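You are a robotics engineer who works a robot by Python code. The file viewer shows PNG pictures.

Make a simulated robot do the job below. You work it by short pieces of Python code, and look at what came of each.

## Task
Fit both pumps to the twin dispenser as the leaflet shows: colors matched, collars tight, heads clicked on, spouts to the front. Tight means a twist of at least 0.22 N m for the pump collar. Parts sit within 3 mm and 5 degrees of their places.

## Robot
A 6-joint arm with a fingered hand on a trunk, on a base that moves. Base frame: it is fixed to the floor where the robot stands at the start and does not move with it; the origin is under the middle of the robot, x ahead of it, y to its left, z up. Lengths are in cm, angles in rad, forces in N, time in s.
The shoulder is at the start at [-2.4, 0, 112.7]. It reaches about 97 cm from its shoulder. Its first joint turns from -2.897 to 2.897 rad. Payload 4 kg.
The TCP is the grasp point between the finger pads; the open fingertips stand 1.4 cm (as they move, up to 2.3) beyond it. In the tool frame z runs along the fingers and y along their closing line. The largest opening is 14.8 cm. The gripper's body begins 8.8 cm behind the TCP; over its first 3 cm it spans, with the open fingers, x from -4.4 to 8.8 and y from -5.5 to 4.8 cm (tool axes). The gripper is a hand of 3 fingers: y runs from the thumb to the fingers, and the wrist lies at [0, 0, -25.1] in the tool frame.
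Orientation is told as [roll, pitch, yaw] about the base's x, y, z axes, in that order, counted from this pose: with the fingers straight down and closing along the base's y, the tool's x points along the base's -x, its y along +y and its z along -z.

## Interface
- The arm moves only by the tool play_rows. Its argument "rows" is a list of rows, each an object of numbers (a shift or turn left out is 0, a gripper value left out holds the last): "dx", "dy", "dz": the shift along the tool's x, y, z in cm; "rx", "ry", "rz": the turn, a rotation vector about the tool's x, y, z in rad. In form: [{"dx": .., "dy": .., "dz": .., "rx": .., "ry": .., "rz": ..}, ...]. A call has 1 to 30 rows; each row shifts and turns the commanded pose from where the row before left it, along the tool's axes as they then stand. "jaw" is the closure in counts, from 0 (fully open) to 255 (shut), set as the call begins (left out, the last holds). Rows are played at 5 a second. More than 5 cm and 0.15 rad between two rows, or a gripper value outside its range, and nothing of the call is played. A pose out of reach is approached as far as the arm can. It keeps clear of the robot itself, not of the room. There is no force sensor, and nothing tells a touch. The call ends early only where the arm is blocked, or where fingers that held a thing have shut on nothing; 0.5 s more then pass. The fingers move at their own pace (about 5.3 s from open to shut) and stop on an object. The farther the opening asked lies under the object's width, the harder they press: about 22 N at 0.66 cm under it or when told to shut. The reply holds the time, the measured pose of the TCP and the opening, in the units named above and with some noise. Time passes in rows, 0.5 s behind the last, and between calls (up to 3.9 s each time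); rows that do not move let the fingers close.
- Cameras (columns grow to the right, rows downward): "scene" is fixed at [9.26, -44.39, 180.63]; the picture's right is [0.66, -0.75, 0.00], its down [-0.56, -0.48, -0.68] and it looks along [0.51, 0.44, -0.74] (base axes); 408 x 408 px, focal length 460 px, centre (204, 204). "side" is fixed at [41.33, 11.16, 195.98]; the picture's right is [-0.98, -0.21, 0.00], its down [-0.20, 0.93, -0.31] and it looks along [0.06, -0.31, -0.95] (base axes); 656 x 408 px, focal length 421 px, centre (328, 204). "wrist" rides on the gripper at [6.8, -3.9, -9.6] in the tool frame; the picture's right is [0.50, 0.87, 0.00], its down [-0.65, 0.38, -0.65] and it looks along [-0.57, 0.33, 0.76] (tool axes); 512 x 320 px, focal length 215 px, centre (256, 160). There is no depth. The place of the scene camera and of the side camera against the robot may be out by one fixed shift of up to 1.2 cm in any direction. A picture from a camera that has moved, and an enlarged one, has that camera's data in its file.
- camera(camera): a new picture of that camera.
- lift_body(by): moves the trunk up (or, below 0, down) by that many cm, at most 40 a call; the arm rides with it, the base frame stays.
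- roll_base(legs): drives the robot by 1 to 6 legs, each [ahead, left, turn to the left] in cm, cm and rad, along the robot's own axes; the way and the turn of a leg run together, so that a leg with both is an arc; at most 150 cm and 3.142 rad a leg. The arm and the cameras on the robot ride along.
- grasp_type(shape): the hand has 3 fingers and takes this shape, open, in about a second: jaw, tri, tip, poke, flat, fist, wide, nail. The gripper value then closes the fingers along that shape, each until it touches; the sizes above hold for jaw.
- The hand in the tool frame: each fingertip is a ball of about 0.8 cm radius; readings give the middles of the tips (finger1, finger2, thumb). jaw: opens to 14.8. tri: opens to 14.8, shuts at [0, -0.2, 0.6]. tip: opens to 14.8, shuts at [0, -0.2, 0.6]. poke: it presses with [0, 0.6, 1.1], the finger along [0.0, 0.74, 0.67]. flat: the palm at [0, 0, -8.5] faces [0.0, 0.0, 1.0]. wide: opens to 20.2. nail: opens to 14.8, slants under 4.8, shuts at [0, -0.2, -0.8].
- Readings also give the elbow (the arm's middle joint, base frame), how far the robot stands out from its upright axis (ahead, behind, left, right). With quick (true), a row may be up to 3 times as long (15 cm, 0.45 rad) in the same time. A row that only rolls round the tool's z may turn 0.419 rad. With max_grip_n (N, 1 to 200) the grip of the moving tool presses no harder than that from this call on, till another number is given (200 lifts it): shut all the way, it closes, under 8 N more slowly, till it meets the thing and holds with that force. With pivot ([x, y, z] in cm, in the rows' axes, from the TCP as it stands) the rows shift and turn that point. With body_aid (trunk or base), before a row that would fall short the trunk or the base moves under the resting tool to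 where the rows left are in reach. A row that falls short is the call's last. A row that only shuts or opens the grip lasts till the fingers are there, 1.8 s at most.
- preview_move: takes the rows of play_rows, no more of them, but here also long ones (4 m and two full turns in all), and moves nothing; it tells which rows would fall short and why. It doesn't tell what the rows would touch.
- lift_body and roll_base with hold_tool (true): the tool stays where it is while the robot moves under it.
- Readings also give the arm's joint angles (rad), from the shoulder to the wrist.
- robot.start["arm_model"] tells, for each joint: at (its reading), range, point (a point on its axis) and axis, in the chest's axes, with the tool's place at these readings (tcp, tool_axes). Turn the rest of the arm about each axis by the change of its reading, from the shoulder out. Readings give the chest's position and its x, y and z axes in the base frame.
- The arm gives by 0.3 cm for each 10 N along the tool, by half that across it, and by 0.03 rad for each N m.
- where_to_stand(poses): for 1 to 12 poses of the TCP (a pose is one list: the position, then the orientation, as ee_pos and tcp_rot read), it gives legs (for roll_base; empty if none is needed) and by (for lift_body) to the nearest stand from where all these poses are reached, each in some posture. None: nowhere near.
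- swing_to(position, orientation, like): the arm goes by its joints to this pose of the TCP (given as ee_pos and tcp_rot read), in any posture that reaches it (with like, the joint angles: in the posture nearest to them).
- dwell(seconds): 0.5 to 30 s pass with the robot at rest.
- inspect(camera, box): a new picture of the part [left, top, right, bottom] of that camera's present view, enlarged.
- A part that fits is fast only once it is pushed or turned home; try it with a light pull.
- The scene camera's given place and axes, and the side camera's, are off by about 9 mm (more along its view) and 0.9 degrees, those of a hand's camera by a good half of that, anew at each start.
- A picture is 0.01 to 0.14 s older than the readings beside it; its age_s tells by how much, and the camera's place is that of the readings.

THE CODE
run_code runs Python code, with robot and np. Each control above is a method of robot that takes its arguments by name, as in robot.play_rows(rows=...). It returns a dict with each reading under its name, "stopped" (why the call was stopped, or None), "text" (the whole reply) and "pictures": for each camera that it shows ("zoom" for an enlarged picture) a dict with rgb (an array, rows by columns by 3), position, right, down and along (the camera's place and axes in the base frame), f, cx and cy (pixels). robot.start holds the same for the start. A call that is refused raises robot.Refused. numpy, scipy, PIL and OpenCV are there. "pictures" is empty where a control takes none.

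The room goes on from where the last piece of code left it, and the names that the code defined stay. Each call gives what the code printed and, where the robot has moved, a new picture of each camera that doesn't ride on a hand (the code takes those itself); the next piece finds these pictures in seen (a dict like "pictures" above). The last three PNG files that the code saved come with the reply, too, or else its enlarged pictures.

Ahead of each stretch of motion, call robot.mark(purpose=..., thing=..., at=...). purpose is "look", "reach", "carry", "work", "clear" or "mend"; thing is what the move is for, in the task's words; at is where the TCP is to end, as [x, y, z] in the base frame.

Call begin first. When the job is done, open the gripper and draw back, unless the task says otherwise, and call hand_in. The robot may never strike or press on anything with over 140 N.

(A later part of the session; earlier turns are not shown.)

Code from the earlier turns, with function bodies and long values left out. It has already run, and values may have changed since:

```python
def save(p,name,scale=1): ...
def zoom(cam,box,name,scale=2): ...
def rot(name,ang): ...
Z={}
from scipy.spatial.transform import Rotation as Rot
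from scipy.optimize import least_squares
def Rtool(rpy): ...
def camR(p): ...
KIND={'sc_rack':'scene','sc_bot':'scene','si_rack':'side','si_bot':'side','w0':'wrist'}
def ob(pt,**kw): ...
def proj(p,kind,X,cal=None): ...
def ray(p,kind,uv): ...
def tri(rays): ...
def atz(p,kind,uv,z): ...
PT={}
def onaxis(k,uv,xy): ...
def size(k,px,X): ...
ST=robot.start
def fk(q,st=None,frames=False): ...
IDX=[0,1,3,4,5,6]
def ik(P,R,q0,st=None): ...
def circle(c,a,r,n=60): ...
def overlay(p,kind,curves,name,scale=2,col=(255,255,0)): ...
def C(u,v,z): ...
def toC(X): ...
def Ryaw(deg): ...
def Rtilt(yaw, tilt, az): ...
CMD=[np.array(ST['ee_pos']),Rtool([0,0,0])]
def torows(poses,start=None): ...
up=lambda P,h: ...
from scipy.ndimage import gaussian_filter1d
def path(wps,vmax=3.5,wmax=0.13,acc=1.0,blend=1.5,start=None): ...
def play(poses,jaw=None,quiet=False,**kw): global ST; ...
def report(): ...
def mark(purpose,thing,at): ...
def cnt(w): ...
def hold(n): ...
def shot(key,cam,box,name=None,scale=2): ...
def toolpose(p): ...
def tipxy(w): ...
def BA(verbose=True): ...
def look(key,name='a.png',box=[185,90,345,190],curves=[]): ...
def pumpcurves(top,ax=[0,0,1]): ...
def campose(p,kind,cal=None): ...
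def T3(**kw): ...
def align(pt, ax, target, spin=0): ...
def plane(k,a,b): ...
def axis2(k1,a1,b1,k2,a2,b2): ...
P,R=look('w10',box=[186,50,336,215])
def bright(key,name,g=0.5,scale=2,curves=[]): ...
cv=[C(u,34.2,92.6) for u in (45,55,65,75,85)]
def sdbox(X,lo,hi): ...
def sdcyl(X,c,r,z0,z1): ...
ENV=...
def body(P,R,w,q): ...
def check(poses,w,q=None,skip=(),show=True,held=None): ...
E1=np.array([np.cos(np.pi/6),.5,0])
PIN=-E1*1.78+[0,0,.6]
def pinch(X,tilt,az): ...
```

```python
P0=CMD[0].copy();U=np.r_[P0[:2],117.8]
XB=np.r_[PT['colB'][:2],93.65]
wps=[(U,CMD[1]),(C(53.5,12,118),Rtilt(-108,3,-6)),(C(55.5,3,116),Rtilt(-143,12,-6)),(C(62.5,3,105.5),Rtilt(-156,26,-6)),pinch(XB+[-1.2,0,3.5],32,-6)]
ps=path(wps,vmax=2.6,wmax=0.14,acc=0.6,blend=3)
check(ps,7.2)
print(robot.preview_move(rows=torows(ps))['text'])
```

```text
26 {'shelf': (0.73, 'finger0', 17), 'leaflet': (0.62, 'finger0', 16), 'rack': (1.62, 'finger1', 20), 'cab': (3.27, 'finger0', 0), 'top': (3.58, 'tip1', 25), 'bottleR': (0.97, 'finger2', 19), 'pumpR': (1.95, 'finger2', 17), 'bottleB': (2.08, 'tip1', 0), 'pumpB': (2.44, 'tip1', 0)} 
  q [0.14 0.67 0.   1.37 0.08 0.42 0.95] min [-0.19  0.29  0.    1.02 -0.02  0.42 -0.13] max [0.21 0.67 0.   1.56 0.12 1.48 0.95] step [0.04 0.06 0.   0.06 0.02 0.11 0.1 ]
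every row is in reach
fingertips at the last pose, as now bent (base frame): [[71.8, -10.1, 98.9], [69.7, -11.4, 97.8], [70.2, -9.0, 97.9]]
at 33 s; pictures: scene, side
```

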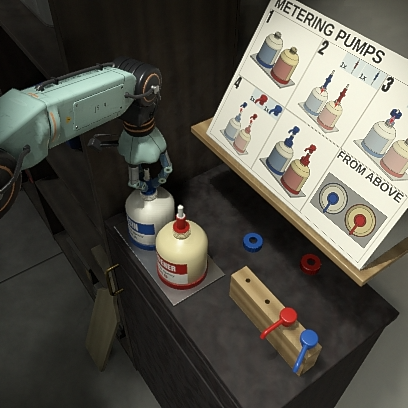

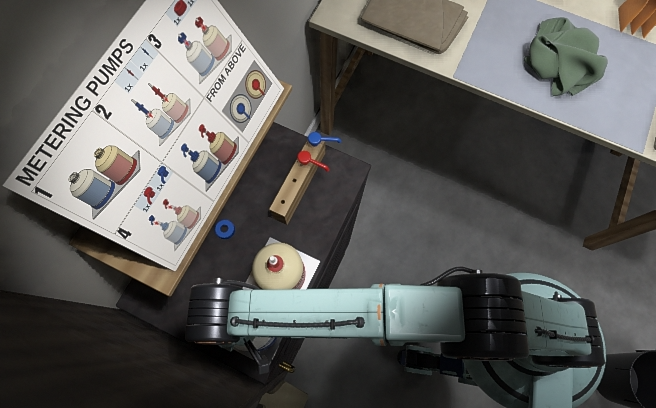

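```python
import time
def ik(P,R,q0,st=None):
    q=np.array(q0,float)
    for it in range(30):
        p,r,F=fk(q,st,True);e=np.r_[P-p,20*Rot.from_matrix(R@r.T).as_rotvec()]
        if np.linalg.norm(e)<0.03: break
        J=np.array([np.r_[np.cross(F[i][1],p-F[i][0]),20*F[i][1]] for i in IDX]).T
        d=np.linalg.solve(J.T@J+0.01*np.eye(6),J.T@e);q[IDX]+=d*min(1,.4/np.abs(d).max())
    return q,np.linalg.norm(e)
SH=np.array([-2.45,-0.14,112.6])
_BC={}
def fastclear(P,R,w,held=None,skip=()):
    if w not in _BC:
        S,L=body(np.zeros(3),np.eye(3),w,ST['joint angles']);_BC[w]=S[[l not in('drum','forearm') for l in L]]
    S=_BC[w];X=P+S[:,:3]@R.T;r=S[:,3]
    W=P-R[:,2]*25.1;d=W-SH;D=np.linalg.norm(d);el=np.arcsin(d[2]/D)-np.arccos(np.clip((D*D+34.77**2-37.63**2)/(2*D*34.77),-1,1))-.11
    h=d[:2]/np.linalg.norm(d[:2]);f=np.r_[h*np.cos(el),np.sin(el)];a=np.cross(f,R[:,2]);a/=np.linalg.norm(a)
    c=circle(W,a,3.6,17);ex=np.r_[c+a*4.8,c-a*4.8]
    if held is not None: ex=np.r_[ex,P+held@R.T]
    X=toC(np.r_[X,ex,W-np.outer([6,10,14],f)]);r=np.r_[r,np.zeros(len(ex)),[4.5]*3]
    return np.array([(g(X)-r).min() for n,g in ENV.items() if n not in skip])
def optimise(wps,free,w,start=None,held=None,want=2.3,skip=('top',),fixrot=False):
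    s0=start or CMD
    def mk(x):
        o=list(wps)
        for j,i in enumerate(free): o[i]=(wps[i][0]+x[6*j:6*j+3],Rot.from_rotvec(x[6*j+3:6*j+6]/20*(0 if fixrot else 1)).as_matrix()@wps[i][1])
        return o
    def res(x):
        o=[tuple(s0)]+mk(x);r=[]
        for i in range(len(o)-1):
            if i not in free and i-1 not in free: continue
            dv=Rot.from_matrix(o[i+1][1]@o[i][1].T).as_rotvec()
            for t in np.linspace(0,1,6)[1:]:
                r+=list(np.maximum(0,want-fastclear(o[i][0]+(o[i+1][0]-o[i][0])*t,Rot.from_rotvec(dv*t).as_matrix()@o[i][1],w,held,skip)))
            r+=list(0.06*(o[i+1][0]-o[i][0]))+list(1.2*dv)
        return np.r_[r,0.03*x]
    t=time.time();s=least_squares(res,np.zeros(6*len(free)),diff_step=None,max_nfev=25);o=mk(s.x)
    for i in free: print(toC(o[i][0]),'lean',np.degrees(np.arccos(-o[i][1][2,2])).round(1))
    return o
w2=optimise(wps,[1,2,3],7.2)
ps=path(w2,vmax=2.6,wmax=0.14,acc=0.6,blend=3);check(ps,7.2);
```

```text
[ 53.33  13.26 116.25] lean 11.6
[ 54.4    4.31 111.95] lean 25.0
[ 63.1   -2.36 105.58] lean 38.1
26 {'shelf': (1.0, 'hand', 25), 'leaflet': (1.74, 'hand', 25), 'rack': (2.4, 'finger1', 19), 'cab': (3.27, 'finger0', 0), 'top': (3.58, 'tip1', 25), 'bottleR': (2.03, 'finger2', 20), 'pumpR': (2.25, 'tip2', 10), 'bottleB': (2.08, 'tip1', 0), 'pumpB': (2.28, 'tip0', 6)} 
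  q [0.14 0.67 0.   1.37 0.08 0.42 0.95] min [-0.19  0.19  0.    1.02 -0.02  0.37 -0.19] max [0.37 0.67 0.   1.74 0.81 1.48 0.95] step [0.06 0.06 0.   0.1  0.16 0.11 0.24]
at 33 s; pictures: none, as the robot has not moved
```

```python
w2[-1]=pinch(XB+[-2.4,-0.9,3.3],32,-6)
w2[3]=(C(62.8,-0.5,105.6),Rtilt(-160,34,-10))
w2=optimise(w2,[1,2,3],7.2,want=2.1)
ps=path(w2,vmax=2.5,wmax=0.13,acc=0.6,blend=3);check(ps,7.2);
print(robot.preview_move(rows=torows(ps))['text'])
```

```text
[ 53.21  13.77 115.64] lean 14.4
[ 54.05   5.24 111.71] lean 28.1
[ 63.53  -1.24 105.54] lean 34.8
25 {'shelf': (1.9, 'hand', 24), 'leaflet': (2.12, 'finger0', 17), 'rack': (2.09, 'finger1', 21), 'cab': (3.27, 'finger0', 0), 'top': (3.38, 'tip1', 24), 'bottleR': (1.89, 'finger2', 20), 'pumpR': (1.91, 'tip0', 11), 'bottleB': (2.08, 'tip1', 0), 'pumpB': (2.05, 'tip0', 6)} 
  q [0.16 0.64 0.   1.42 0.12 0.39 0.9 ] min [-0.19  0.17  0.    1.02 -0.02  0.39 -0.13] max [0.34 0.64 0.   1.78 0.66 1.48 0.9 ] step [0.06 0.06 0.   0.12 0.12 0.11 0.2 ]
every row is in reach
fingertips at the last pose, as now bent (base frame): [[70.6, -11.0, 98.7], [68.5, -12.3, 97.6], [69.0, -9.9, 97.8]]
at 33 s; pictures: scene, side
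```

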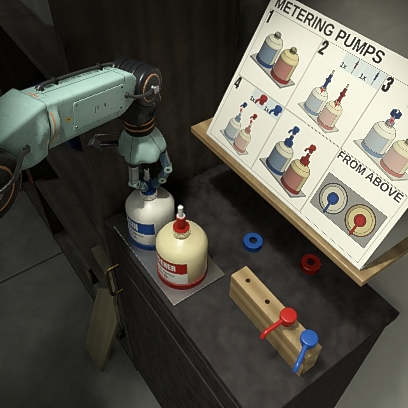

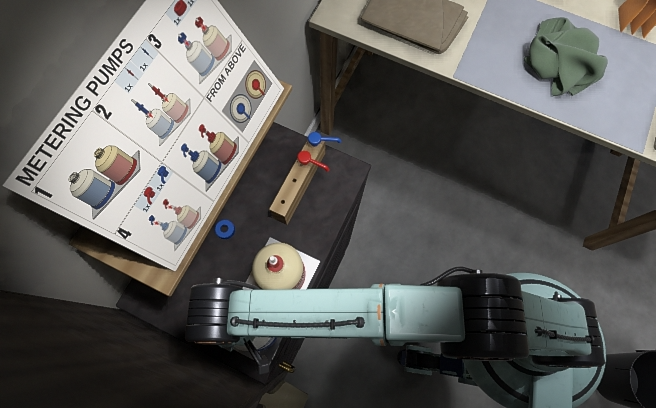

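```python
WB=list(w2)
mark('clear','blue pump',U)
r=play(hold(1),jaw=cnt(7.2))
mark('reach','blue collar',pinch(XB,32,-6)[0])
r=play(path(w2,vmax=2.1,wmax=0.11,acc=0.6,blend=3))
def colcurves(top,ax=[0,0,1]):
    ax=np.array(ax,float);top=np.asarray(top)
    return [circle(top,ax,1.0),circle(top-ax*.1,ax,2.32),circle(top-ax*1.75,ax,2.32)]
P,R=look('w12',box=[150,50,370,200],curves=colcurves(PT['colB']))
shot('sc12','scene',[200,180,320,300],'b.png');
```

```text
t 34.0 pos [56.81, 10.55, 109.88] err [-0.11 -0.19  0.03] rot err mrad [ 4.7 -1.6 -1.4] w 7.2 tips [[3.81, 2.22, 0.61], [-3.72, 2.14, 0.6], [0.0, -4.47, 0.63]] q [-0.185, 0.511, 0.0, 1.197, -0.021, 1.285, -0.12]
t 40.1 pos [69.21, -10.86, 98.56] err [ 0.03 -0.14  0.16] rot err mrad [-4.   3.3 -1.4] w 7.22 tips [[3.81, 2.22, 0.61], [-3.72, 2.14, 0.6], [0.0, -4.47, 0.63]] q [0.164, 0.642, 0.0, 1.421, 0.117, 0.394, 0.901]
cam-derived tcp [ 69.19 -10.97  98.57] cmd-act [-0.02  0.25 -0.16] rot [-2.4  1.1 -1.1]
at 40 s; pictures: scene, side, a.png, b.png
```

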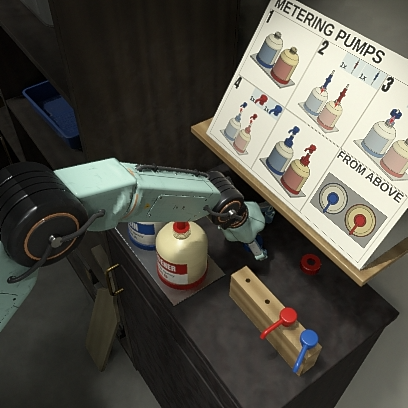

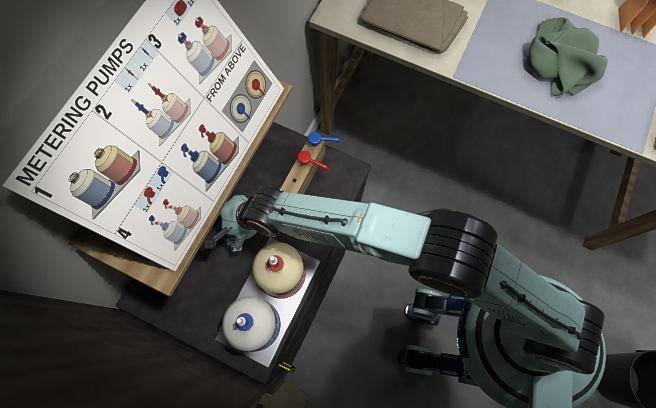

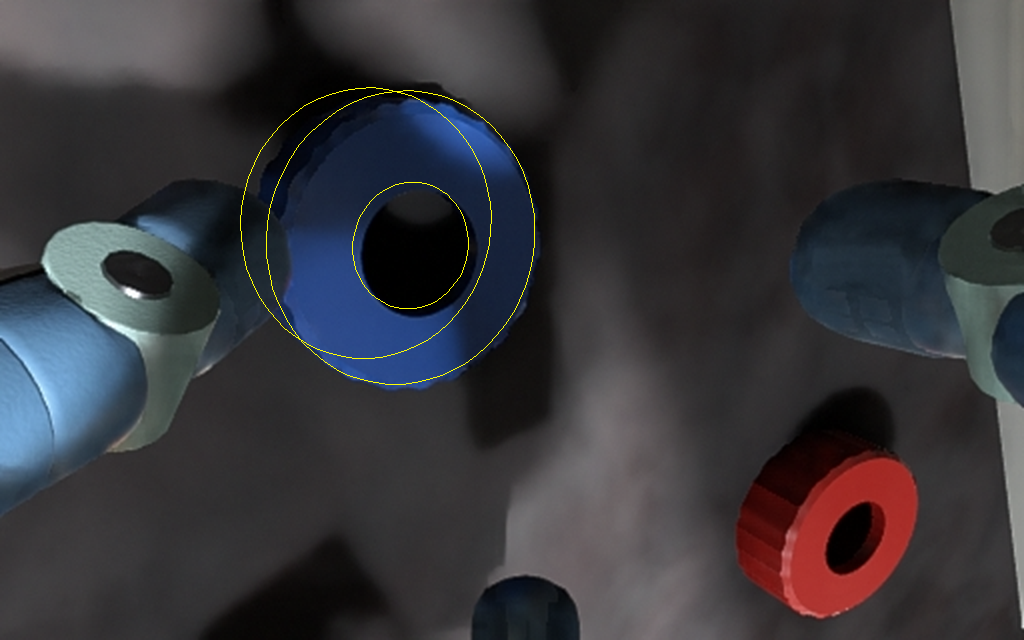

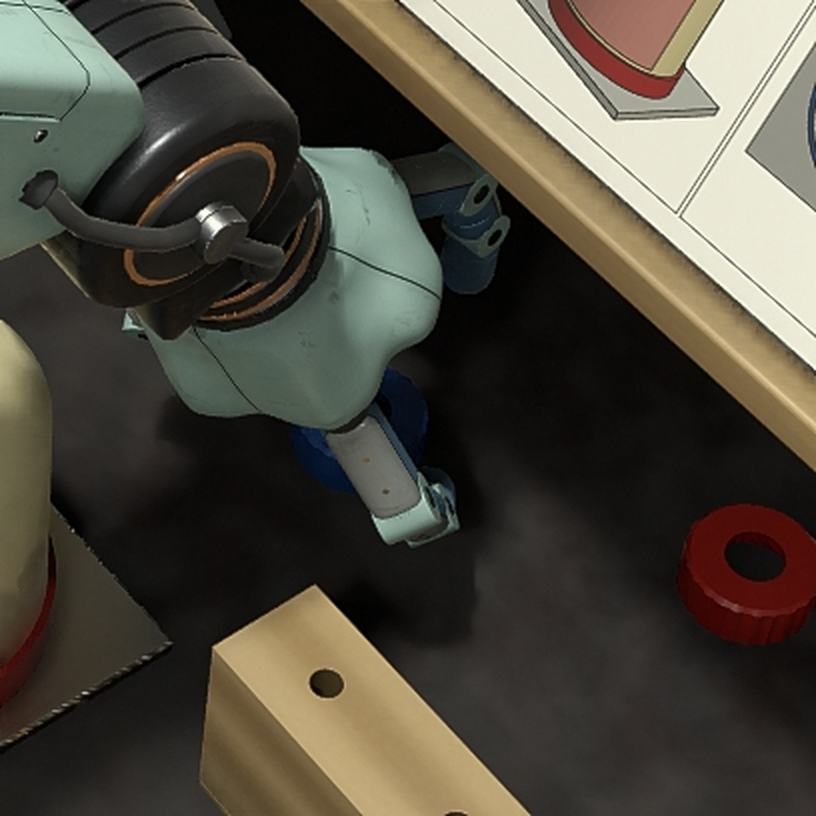

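```python
ob('colB',w12=(419,253));ob('colR',w12=(855,539),sc12=(754,557))
BA(['colB','colR','neckB','neckR','headR','headB','rkBFL','plBR'])
def boxat(cam,X,h):
    p=robot.camera(camera=cam)['pictures'][cam];uv=proj(p,cam,X);H,W=p['rgb'].shape[:2]
    return [int(max(0,uv[0]-h)),int(max(0,uv[1]-h)),int(min(W,uv[0]+h)),int(min(H,uv[1]+h))]
shot('w12r','wrist',boxat('wrist',up(PT['colR'],-.9),27))
def colcurves(top,ax=[0,0,1]):
    ax=np.array(ax,float);top=np.asarray(top)
    return [circle(top,ax,1.0),circle(top-ax*.12,ax,2.28),circle(top-ax*1.8,ax,2.28)]
bright('w12r','a.png',0.7,curves=colcurves(PT['colR']))
```

```text
colB [70.39 -9.77 94.37] [70.7   7.12 94.37] [0.07 0.07 0.13]
colR [ 74.02 -23.38  94.37] [77.45 -5.25 94.37] [0.08 0.08 0.12]
headB [ 53.05 -34.15 103.33] [ 59.61 -20.66 103.33] [0.07 0.06 0.11]
headR [ 54.3  -28.8  103.33] [ 59.56 -15.17 103.33] [0.07 0.06 0.11]
neckB [ 57.17  10.58 107.52] [ 53.06  23.77 107.52] [0.08 0.07 0.12]
neckR [ 54.14  -2.05 107.54] [ 53.09  10.79 107.54] [0.07 0.06 0.11]
plBR [ 59.22 -10.31  92.94] [59.98  3.96 92.94] [0.08 0.07 0.14]
rkBFL [ 55.8  -14.29  92.74] [57.6  -0.72 92.74] [0.07 0.07 0.13]
scene [ 0.74 -0.71  1.67] [ 0.03  0.83 -0.4 ]
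side [0.13 0.09 1.31] [-0.25  0.64 -0.32]
wrist [-0.56  0.01  0.44] [-0.26  0.05 -0.18]
[ 13.77 -40.26 133.32] [ 0.   -0.02 -0.  ] [ 0.06 -0.26  0.2 ]
[ 48.18 -11.7  126.6 ] [-0.02 -0.01  0.01] [ 0.23 -0.26  0.25]
[ 49.23   3.97 134.46] [ 0.01 -0.01 -0.  ] [-0.34  0.31  0.1 ]
[ 51.33  15.9  133.97] [-0.    0.04  0.03] [-0.64 -0.11 -0.07]
[ 68.18  -3.97 108.82] [-0.03 -0.02 -0.04] [ 0.34  0.31 -0.53]
rms 0.4103060804052802 []
[ 0.34 -0.7  -0.8  -0.6   0.46  1.32 -0.51  0.76  0.51 -0.49  0.36  0.2  -0.97  0.33]
at 40 s; pictures: a.png
```

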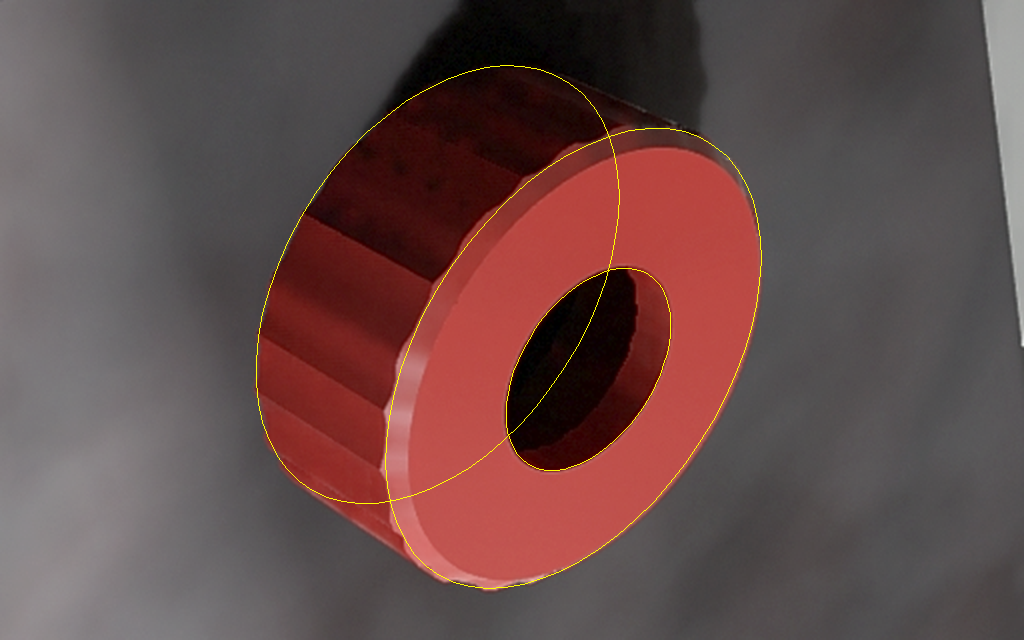

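```python
PIN=-E1*1.74+[0,0,.6]
OFF=np.array([-0.02,0.2,-0.14])
XB=np.r_[PT['colB'][:2],93.72]
Pg,Rg=pinch(XB+OFF,32,-6)
r=play(path([(Pg+[-0.8,0.08,2.0],Rg),(Pg,Rg)],vmax=1.0,acc=0.3,blend=1.0),jaw=cnt(6.6))
P,R=look('w13',name=None,box=[130,70,350,220])
print('pinch point',P+R@PIN,'collar',PT['colB'],'\ntips',P+np.array(ST['fingertips'])@R.T)
bright('w13','a.png',0.6,curves=colcurves(PT['colB']))
```

```text
t 41.9 pos [71.57, -9.86, 95.06] err [ 0.05 -0.17  0.05] rot err mrad [-3.   1.5 -1.4] w 6.7 tips [[3.48, 2.11, 0.58], [-3.67, 2.13, 0.6], [0.04, -4.08, 0.58]] q [0.14, 0.745, 0.0, 1.326, 0.079, 0.382, 0.955]
cam-derived tcp [71.52 -9.91 95.17] cmd-act [-0.01  0.22 -0.16] rot [-2.7 -0.4 -0.4]
pinch point [70.37 -9.79 93.74] collar [70.39 -9.77 94.37] 
tips [[ 75.25 -10.38  96.84]
 [ 69.67 -13.42  93.55]
 [ 70.51  -6.23  93.6 ]]
at 42 s; pictures: scene, side, a.png
```

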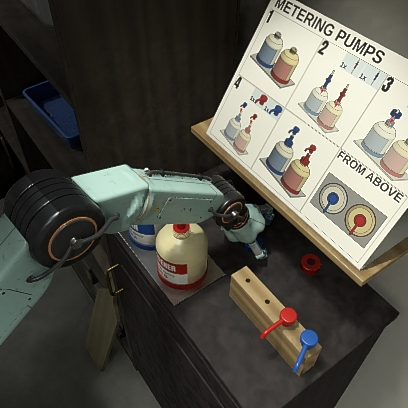

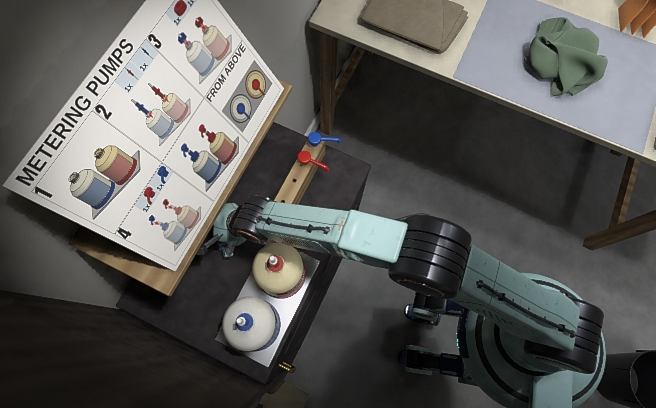

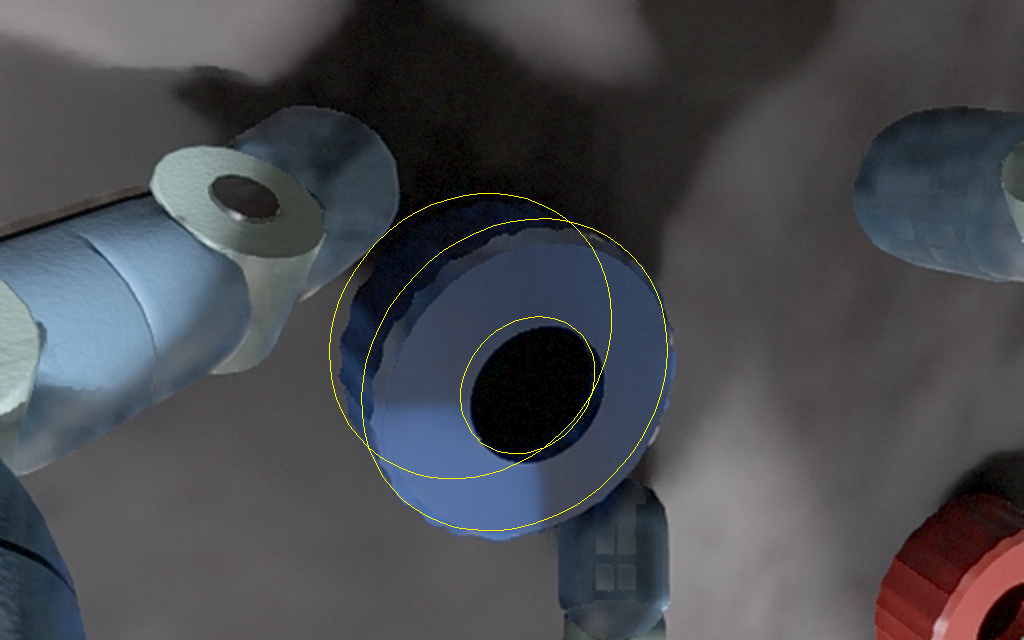

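```python
ps=[(CMD[0]+[0.03,-0.1,0],CMD[1])]*3
r=play(ps,jaw=cnt(4.6),max_grip_n=14)
P,R=look('w14',name=None,box=[130,70,350,220])
print('pinch point',P+R@PIN,'collar',PT['colB'],'\ntips',P+np.array(ST['fingertips'])@R.T)
bright('w14','a.png',0.6,curves=colcurves(PT['colB']))
```

```text
t 42.9 pos [71.53, -9.95, 95.05] err [-0.02 -0.16  0.04] rot err mrad [-3.   1.5 -1.4] w 4.48 tips [[1.12, 0.59, -0.08], [-2.16, 1.97, 0.44], [0.0, -3.06, 0.45]] q [0.141, 0.747, 0.0, 1.328, 0.082, 0.38, 0.949]
cam-derived tcp [71.46 -9.92 95.01] cmd-act [0.09 0.13 0.  ] rot [-1.3  1.5  0.2]
pinch point [70.3  -9.8  93.58] collar [70.39 -9.77 94.37] 
tips [[ 72.49  -9.98  95.74]
 [ 70.65 -12.64  94.17]
 [ 70.68  -7.18  93.81]]
at 43 s; pictures: scene, side, a.png
```

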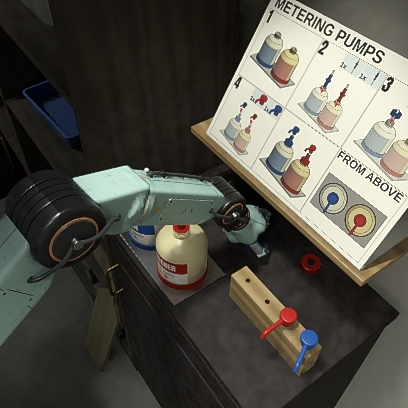

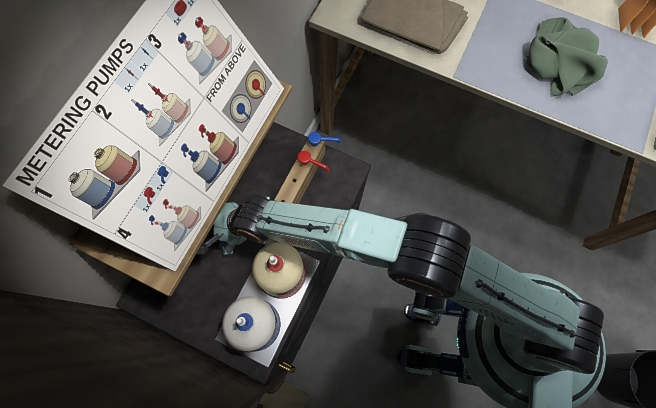

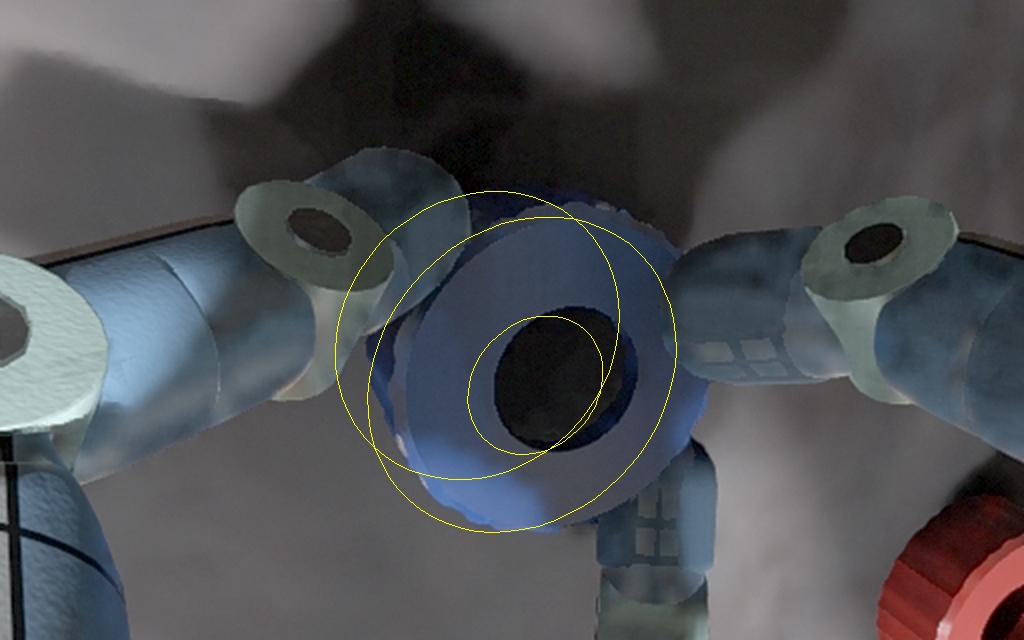

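```python
P,R=look('w15',name=None,box=[200,110,300,200])
bright('w15','a.png',0.55)
shot('sc15','scene',[220,205,290,275]);bright('sc15','b.png',0.55,curves=colcurves(PT['colB']))
```

```text
cam-derived tcp [71.46 -9.92 95.01] cmd-act [0.09 0.13 0.  ] rot [-1.3  1.5  0.2]
at 43 s; pictures: a.png, b.png
```

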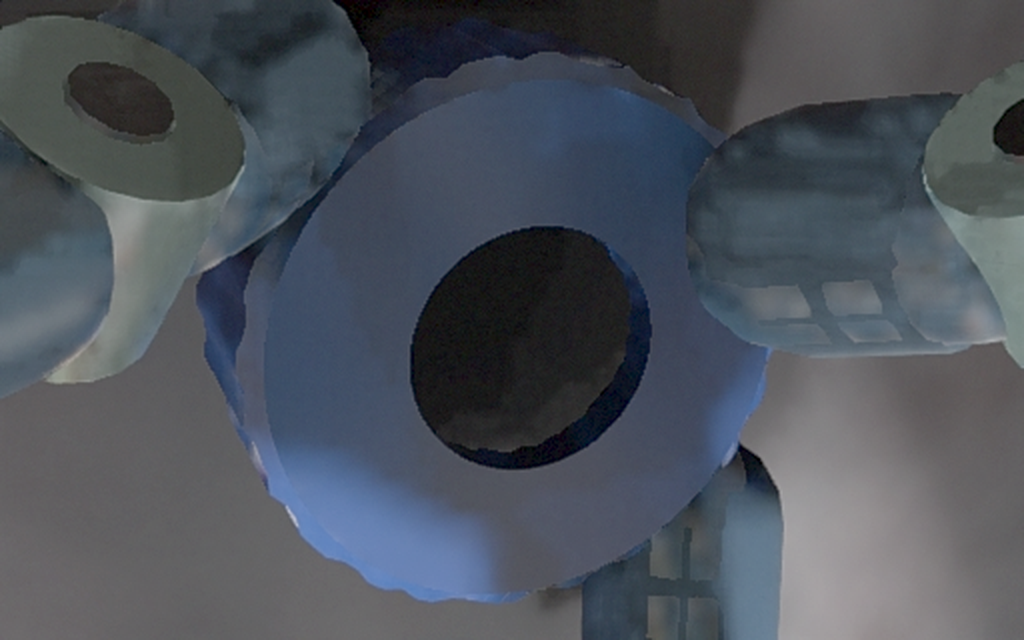

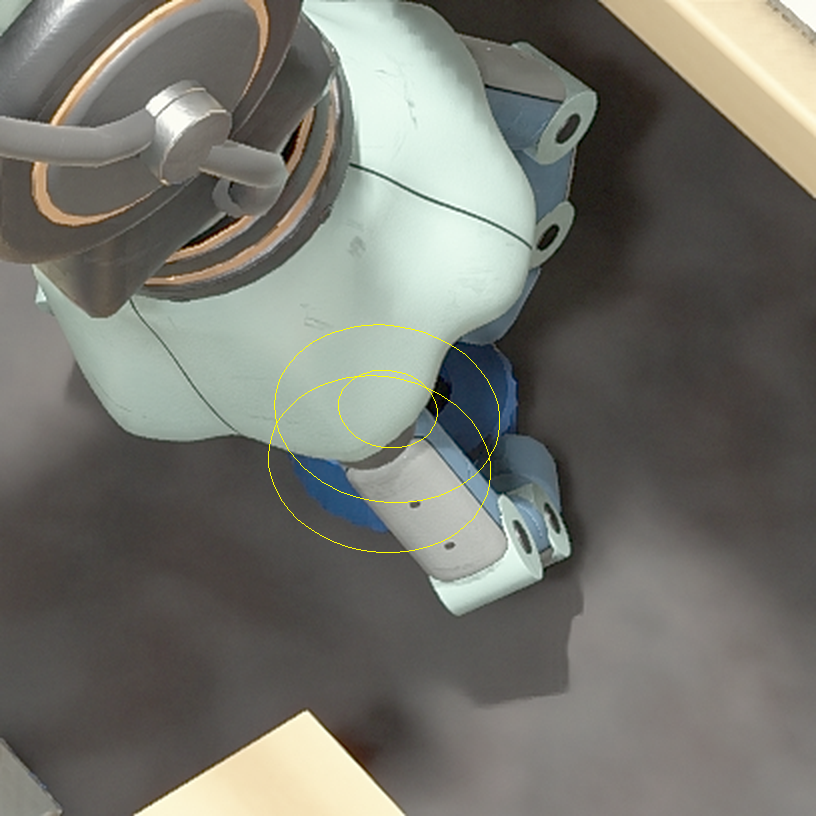

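```python
from scipy.ndimage import map_coordinates,gaussian_filter
def edgepts(key,c,ax,r,rng,n=72,thr=0):
    p=Z[key];im=gaussian_filter(255*(np.asarray(p['rgb'],float)/255)**.55,(1,1,0))
    X=circle(c,ax,r,n+1)[:-1];uv=proj(p,KIND[key],X);t=np.roll(uv,-1,0)-np.roll(uv,1,0);nr=np.c_[t[:,1],-t[:,0]];nr/=np.linalg.norm(nr,axis=1)[:,None]
    s=np.arange(-rng,rng+.01,.25);o=[]
    for a,b in zip(uv,nr):
        q=a+np.outer(s,b)-.5;v=np.array([map_coordinates(im[...,k],[q[:,1],q[:,0]],order=1,mode='nearest') for k in range(3)])
        g=gaussian_filter1d(np.linalg.norm(np.gradient(v,axis=1),axis=0)*4,2);j=g.argmax()
        if g[j]>thr and 0<j<len(s)-1: o.append(a+s[j]*b)
    return np.array(o).reshape(-1,2)
def fitcirc(specs,c,ax,rngs=(10,4,2.5),thr=2.5,fixax=False,fixz=False):
    # specs: (picture, radius, depth below c)
    c=np.array(c,float);ax=np.array(ax,float)
    for rng in rngs:
        D=[]
        for key,r,h in specs:
            rs=[ray(Z[key],KIND[key],uv) for uv in edgepts(key,c-ax*h,ax,r,rng,thr=thr)]
            D.append((rs[0][0],np.array([d for o,d in rs]),r,h))
        def res(x):
            a=np.r_[x[3:5],1];a/=np.linalg.norm(a);o_=[]
            for o,d,r,h in D:
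                cc=x[:3]-a*h;X=o+d*(((cc-o)@a)/(d@a))[:,None];o_+=list(np.linalg.norm(X-cc,axis=1)-r)
            return np.r_[o_,np.tile((x[3:5]-ax[:2]/ax[2])*(1 if fixax else 0),100),np.tile((x[2]-c[2])*(.3 if fixz else 0),100)]
        s=least_squares(res,np.r_[c,ax[:2]/ax[2]],loss='cauchy',f_scale=0.02);c=s.x[:3];ax=np.r_[s.x[3:5],1];ax/=np.linalg.norm(ax)
    i=0;out=[]
    for o,d,r,h in D: out.append((len(d),round(float(np.median(s.fun[i:i+len(d)])),3),round(float(np.median(np.abs(s.fun[i:i+len(d)]))),3)));i+=len(d)
    print('fit',c,'lean deg',np.degrees(ax[:2]),out);return c,ax
fitcirc([('w12r',1.0,0),('w12r',2.12,0)],PT['colR'],[0,0,1.],rngs=(4,2.5))
c,ax=fitcirc([('w15',1.0,0)],atz(Z['w15'],'wrist',(531/2,348/2),94.95),[0,0,1.])
c,ax=fitcirc([('w15',1.0,0),('w15',2.12,0)],c,ax,rngs=(4,2.5))
bright('w15','a.png',0.55,curves=colcurves(c,ax)+[circle(c,ax,2.12)])
print(R.T@(c-P),R.T@ax)
```

```text
fit [ 73.97 -23.19  94.51] lean deg [ 0.11 -0.02] [(72, -0.0, 0.005), (70, 0.001, 0.001)]
fit [70.69 -9.66 94.94] lean deg [-2.55  5.13] [(72, 0.0, 0.001)]
fit [70.69 -9.7  94.9 ] lean deg [-2.86  5.4 ] [(72, 0.004, 0.004), (55, -0.004, 0.005)]
[-0.55 -0.49 -0.32] [ 0.46  0.16 -0.88]
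at 43 s; pictures: a.png
```

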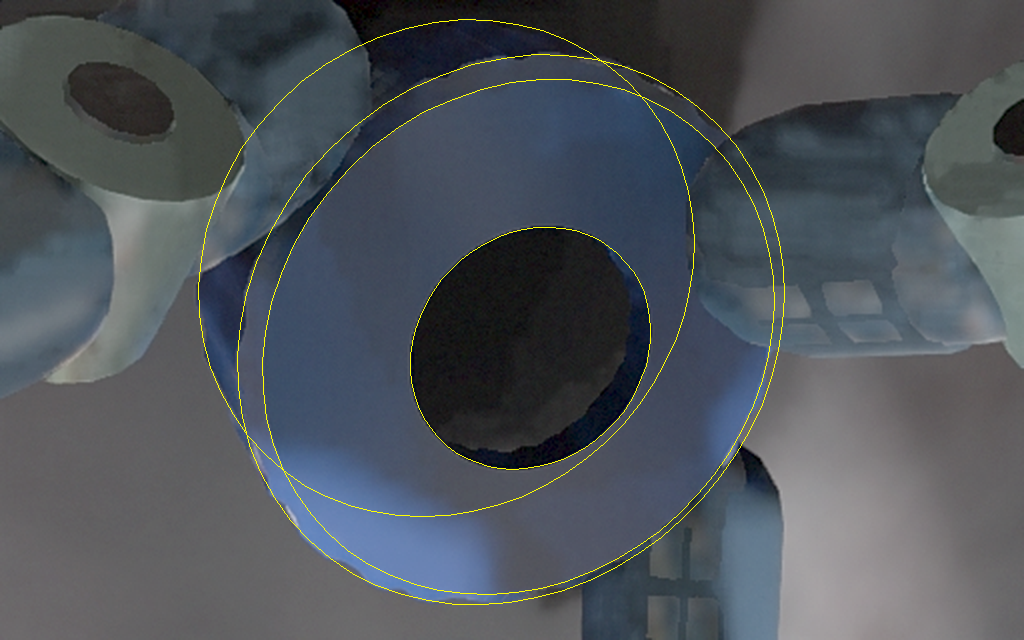

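```python
RH,RF=1.012,2.146
def colinhand(key,P,R,ct,at,name='a.png',rngs=(10,4,2.5),extra=[]):
    c,ax=fitcirc([(key,RH,0)],P+R@ct,R@at,rngs=rngs);c,ax=fitcirc([(key,RH,0),(key,RF,0)],c,ax,rngs=(4,2.5))
    if name: bright(key,name,0.6,curves=colcurves(c,ax)[:1]+[circle(c,ax,RF)]+extra)
    ct,at=R.T@(c-P),R.T@ax;print('in hand',ct,at*100);return ct,at
ct,at=colinhand('w15',P,R,R.T@(c-P),R.T@ax,None)
def colpose(X,az,ct,at):
    R_=Rtilt(az-150,30,az);a=R_@at;w=np.cross(a,[0,0,1]);s=np.linalg.norm(w);R_=Rot.from_rotvec(w/s*np.arcsin(s)).as_matrix()@R_
    return np.asarray(X)-R_@ct,R_
held=np.r_[circle(ct,at,2.3,13),circle(ct-at*1.8,at,2.3,13)]
NB=PT['neckB'];OFF=np.array([0.05,0.18,0])
wps=[(CMD[0]+[-2.2,-0.8,3.3],CMD[1]),WB[3],(C(55,7,114.5),Rtilt(-135,30,15)),(C(54,15,118),Rtilt(-115,30,35)),colpose(np.r_[NB[:2],117.2]+OFF,55,ct,at)]
w2=optimise(wps,[1,2,3],4.6,held=held,want=2.1)
ps=path(w2,vmax=2.0,wmax=0.11,acc=0.45,blend=3);check(ps,4.6,held=held);
print(robot.preview_move(rows=torows(ps))['text'])
```

```text
fit [70.7  -9.74 94.83] lean deg [-2.57  5.07] [(72, -0.0, 0.001)]
fit [70.7  -9.78 94.78] lean deg [-2.83  5.34] [(72, 0.005, 0.005), (54, -0.004, 0.005)]
in hand [-0.64 -0.44 -0.21] [ 45.53  16.34 -87.52]
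[ 64.63   1.03 104.98] lean 39.7
[ 54.99   3.47 113.91] lean 37.4
[ 54.05  12.12 121.57] lean 32.6
31 {'shelf': (1.86, 'finger0', 10), 'leaflet': (1.99, 'finger0', 11), 'rack': (2.01, 'held', 8), 'top': (0.45, 'held', 0), 'bottleR': (2.0, 'finger2', 6), 'pumpR': (1.96, 'held', 18), 'pumpB': (2.16, 'held', 28)} 
  q [-0.01  0.34  0.    1.35  0.5   1.13 -0.05] min [-0.01  0.12  0.    1.33  0.09  0.34 -0.23] max [0.35 0.74 0.   1.83 0.89 1.13 0.95] step [0.03 0.05 0.   0.07 0.17 0.06 0.23]
Traceback (most recent call last):
  File "code36", line 16, in <module>
    print(robot.preview_move(rows=torows(ps))['text'])
          ~~~~~~~~~~~~~~~~~~^^^^^^^^^^^^^^^^^
Refused: the rows must be a list of 1 to 30 entries
at 43 s; pictures: none, as the robot has not moved
```

```python
print(robot.preview_move(rows=torows(ps[::2]))['text'])
mark('carry','blue collar',up(NB,1.6))
r=play(path(w2[:1],vmax=1.5,acc=0.5))
P,R=look('w16',name=None,box=[200,110,300,200])
ct,at=colinhand('w16',P,R,ct,at)
```

```text
every row is in reach
fingertips at the last pose, as now bent (base frame): [[58.3, 12.1, 118.1], [59.6, 9.1, 116.4], [54.8, 11.9, 116.5]]
t 44.6 pos [69.43, -10.83, 98.39] err [ 0.08 -0.24  0.08] rot err mrad [-4.1 -0.2 -1.3] w 4.7 tips [[2.0, 1.25, 0.41], [-2.64, 1.67, 0.64], [0.01, -3.32, 0.6]] q [0.162, 0.649, 0.0, 1.412, 0.113, 0.394, 0.906]
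cam-derived tcp [ 69.43 -10.76  98.21] cmd-act [-0.08  0.18  0.1 ] rot [-1.7  0.3  1.7]
fit [ 68.52 -10.58  97.71] lean deg [-0.21  1.55] [(71, -0.0, 0.003)]
fit [ 68.52 -10.62  97.65] lean deg [-0.03  1.63] [(71, 0.006, 0.007), (59, -0.004, 0.005)]
in hand [-0.91 -0.58 -0.01] [ 46.93  24.03 -84.97]
at 45 s; pictures: scene, side, a.png
```

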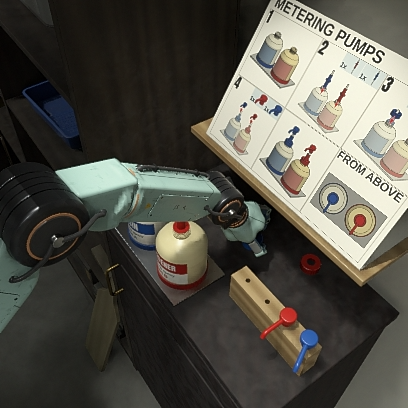

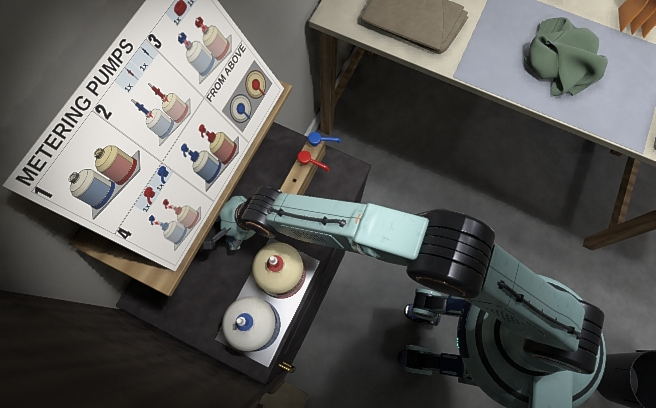

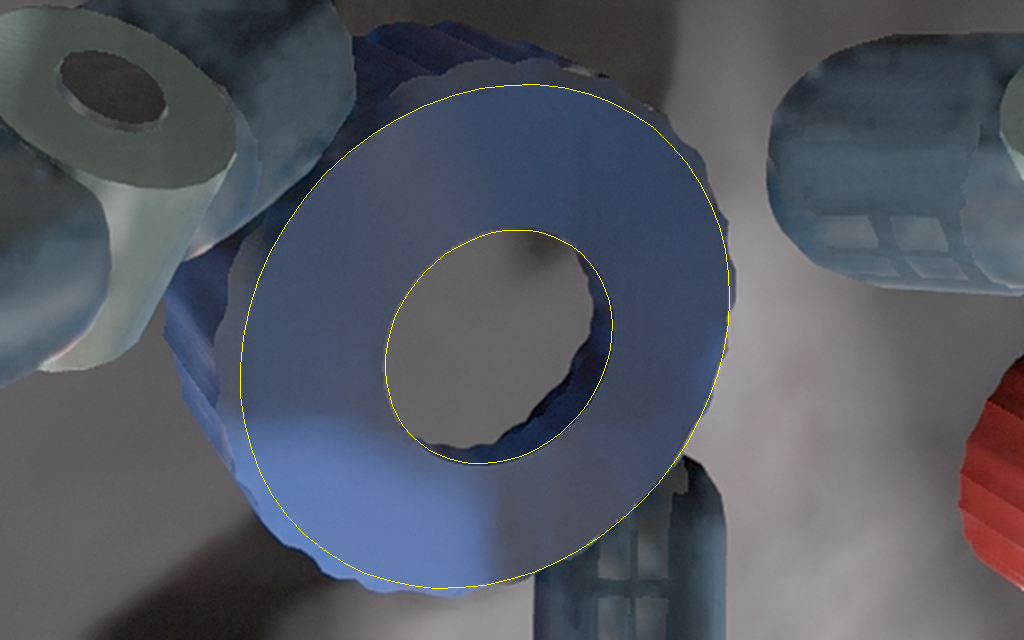

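```python
held=np.r_[circle(ct,at,2.3,13),circle(ct-at*1.8,at,2.3,13)]
w3=w2[1:];w3[-1]=colpose(np.r_[NB[:2],117.2]+OFF,55,ct,at)
w3=optimise(w3,[0,1,2],4.6,held=held,want=2.1)
w3.append(colpose(np.r_[NB[:2],115.9]+OFF,55,ct,at))
ps=path(w3,vmax=2.1,wmax=0.12,acc=0.5,blend=3);check(ps,4.6,held=held);assert len(ps)<=30
r=play(ps)
P,R=look('w17',name=None,box=[170,95,300,200])
ct,at=colinhand('w17',P,R,ct,at,extra=pumpcurves(up(NB,6.2)))
shot('sc17','scene',[100,120,200,220]);bright('sc17','b.png',0.7,curves=colcurves(P+R@ct,R@at)+pumpcurves(up(NB,6.2)))
```

```text
[ 64.92   1.89 104.86] lean 38.7
[ 54.42   3.38 114.01] lean 39.1
[ 54.    11.65 121.09] lean 33.8
28 {'shelf': (1.9, 'finger0', 7), 'leaflet': (1.73, 'finger0', 8), 'rack': (2.2, 'held', 5), 'top': (3.57, 'held', 0), 'bottleR': (1.92, 'finger2', 4), 'pumpR': (1.76, 'held', 15), 'pumpB': (1.67, 'held', 27)} 
  q [-0.01  0.3   0.    1.46  0.55  1.   -0.14] min [-0.01  0.11  0.    1.43  0.14  0.36 -0.33] max [0.36 0.64 0.   1.87 0.87 1.02 0.87] step [0.04 0.05 0.   0.06 0.17 0.07 0.23]
t 50.7 pos [57.72, 11.35, 116.53] err [-0.08 -0.12  0.07] rot err mrad [ 3.3 -5.8 -4.9] w 4.65 tips [[2.0, 1.25, 0.41], [-2.64, 1.67, 0.64], [0.01, -3.32, 0.6]] q [-0.002, 0.295, 0.0, 1.47, 0.56, 0.995, -0.152]
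cam-derived tcp [ 57.82  11.18 116.56] cmd-act [-0.02  0.29 -0.1 ] rot [ 4.8 -3.3 -3.9]
fit [ 57.18  10.47 116.1 ] lean deg [ 1.47 -0.74] [(71, -0.0, 0.001)]
fit [ 57.25  10.44 115.98] lean deg [ 0.76 -0.47] [(71, 0.008, 0.009), (65, -0.004, 0.005)]
in hand [-0.95 -0.57 -0.  ] [ 46.67  25.67 -84.64]
at 51 s; pictures: scene, side, a.png, b.png
```

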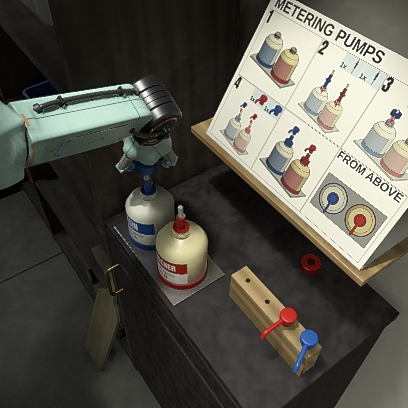

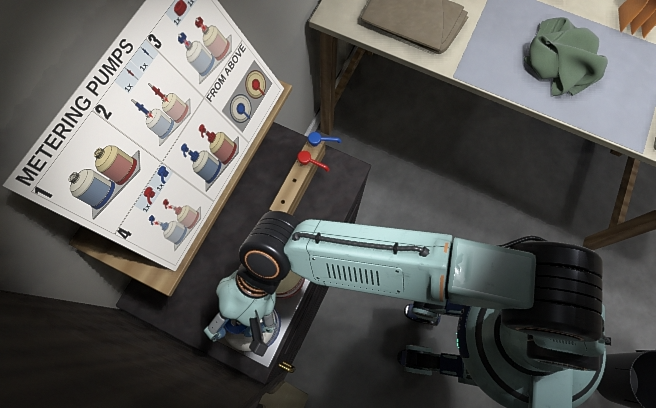

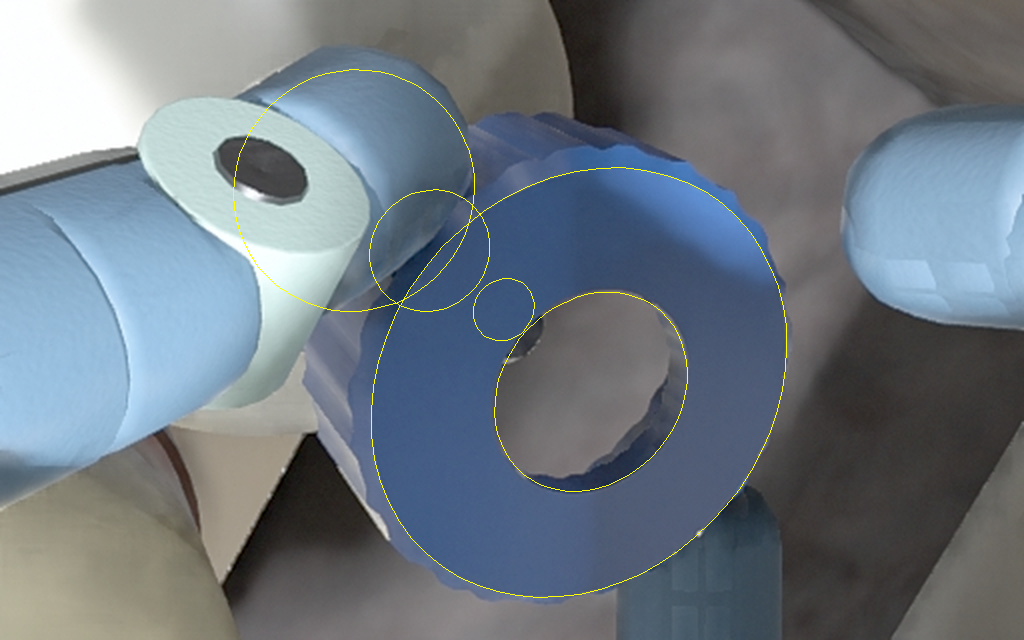

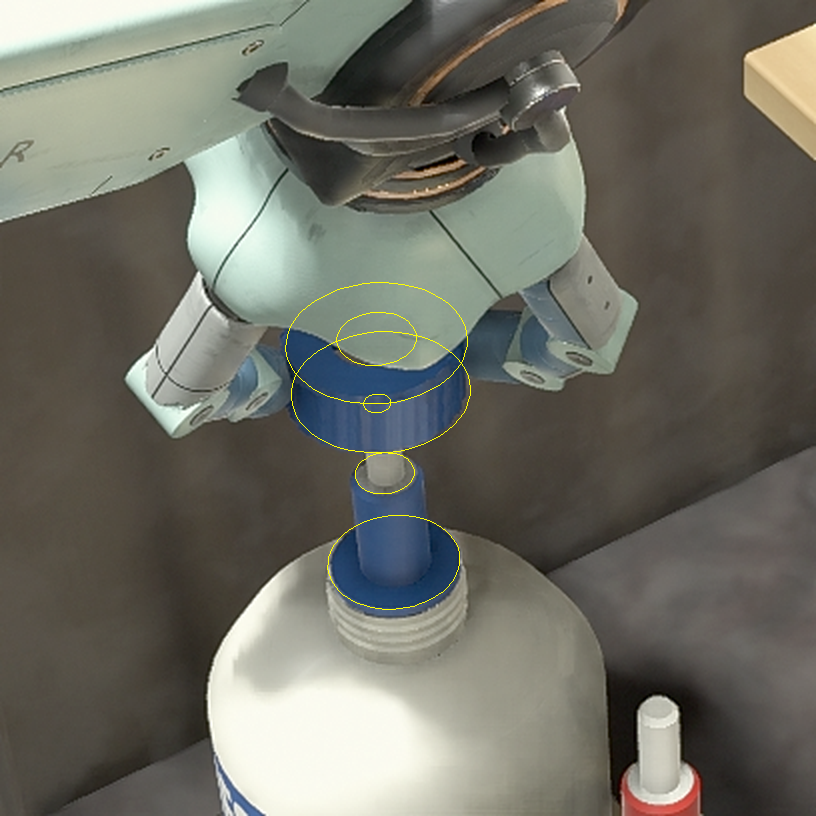

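```python
r=play(path([(CMD[0]+[0,0,-3.8],CMD[1])],vmax=1.0,acc=0.35))
P,R=look('w18',name=None,box=[170,95,300,200])
ct,at=colinhand('w18',P,R,ct,at,name=None,rngs=(4,2.5))
c=P+R@ct
bright('w18','a.png',0.8,curves=[circle(c,R@at,RH)]+pumpcurves(np.r_[c[:2],113.72]))
shot('si18','side',[205,285,285,365]);bright('si18','b.png',0.8,scale=1.5,curves=[circle(np.r_[NB[:2],c[2]],R@at,RF)])
```

```text
t 52.6 pos [57.7, 11.39, 112.83] err [-0.1  -0.08  0.17] rot err mrad [ 3.3 -5.8 -4.9] w 4.68 tips [[2.18, 1.26, 0.48], [-2.83, 1.61, 0.55], [0.01, -3.32, 0.6]] q [-0.003, 0.323, 0.0, 1.538, 0.597, 0.913, -0.213]
cam-derived tcp [ 57.81  11.37 112.79] cmd-act [-0.01  0.1  -0.13] rot [ 5.3 -4.2 -3.9]
fit [ 57.13  10.65 112.29] lean deg [ 2.49 -0.87] [(60, 0.001, 0.003)]
fit [ 57.21  10.62 112.16] lean deg [ 1.52 -0.42] [(59, 0.008, 0.008), (61, -0.004, 0.005)]
in hand [-0.98 -0.61  0.02] [ 46.8   26.99 -84.15]
at 53 s; pictures: scene, side, a.png, b.png
```

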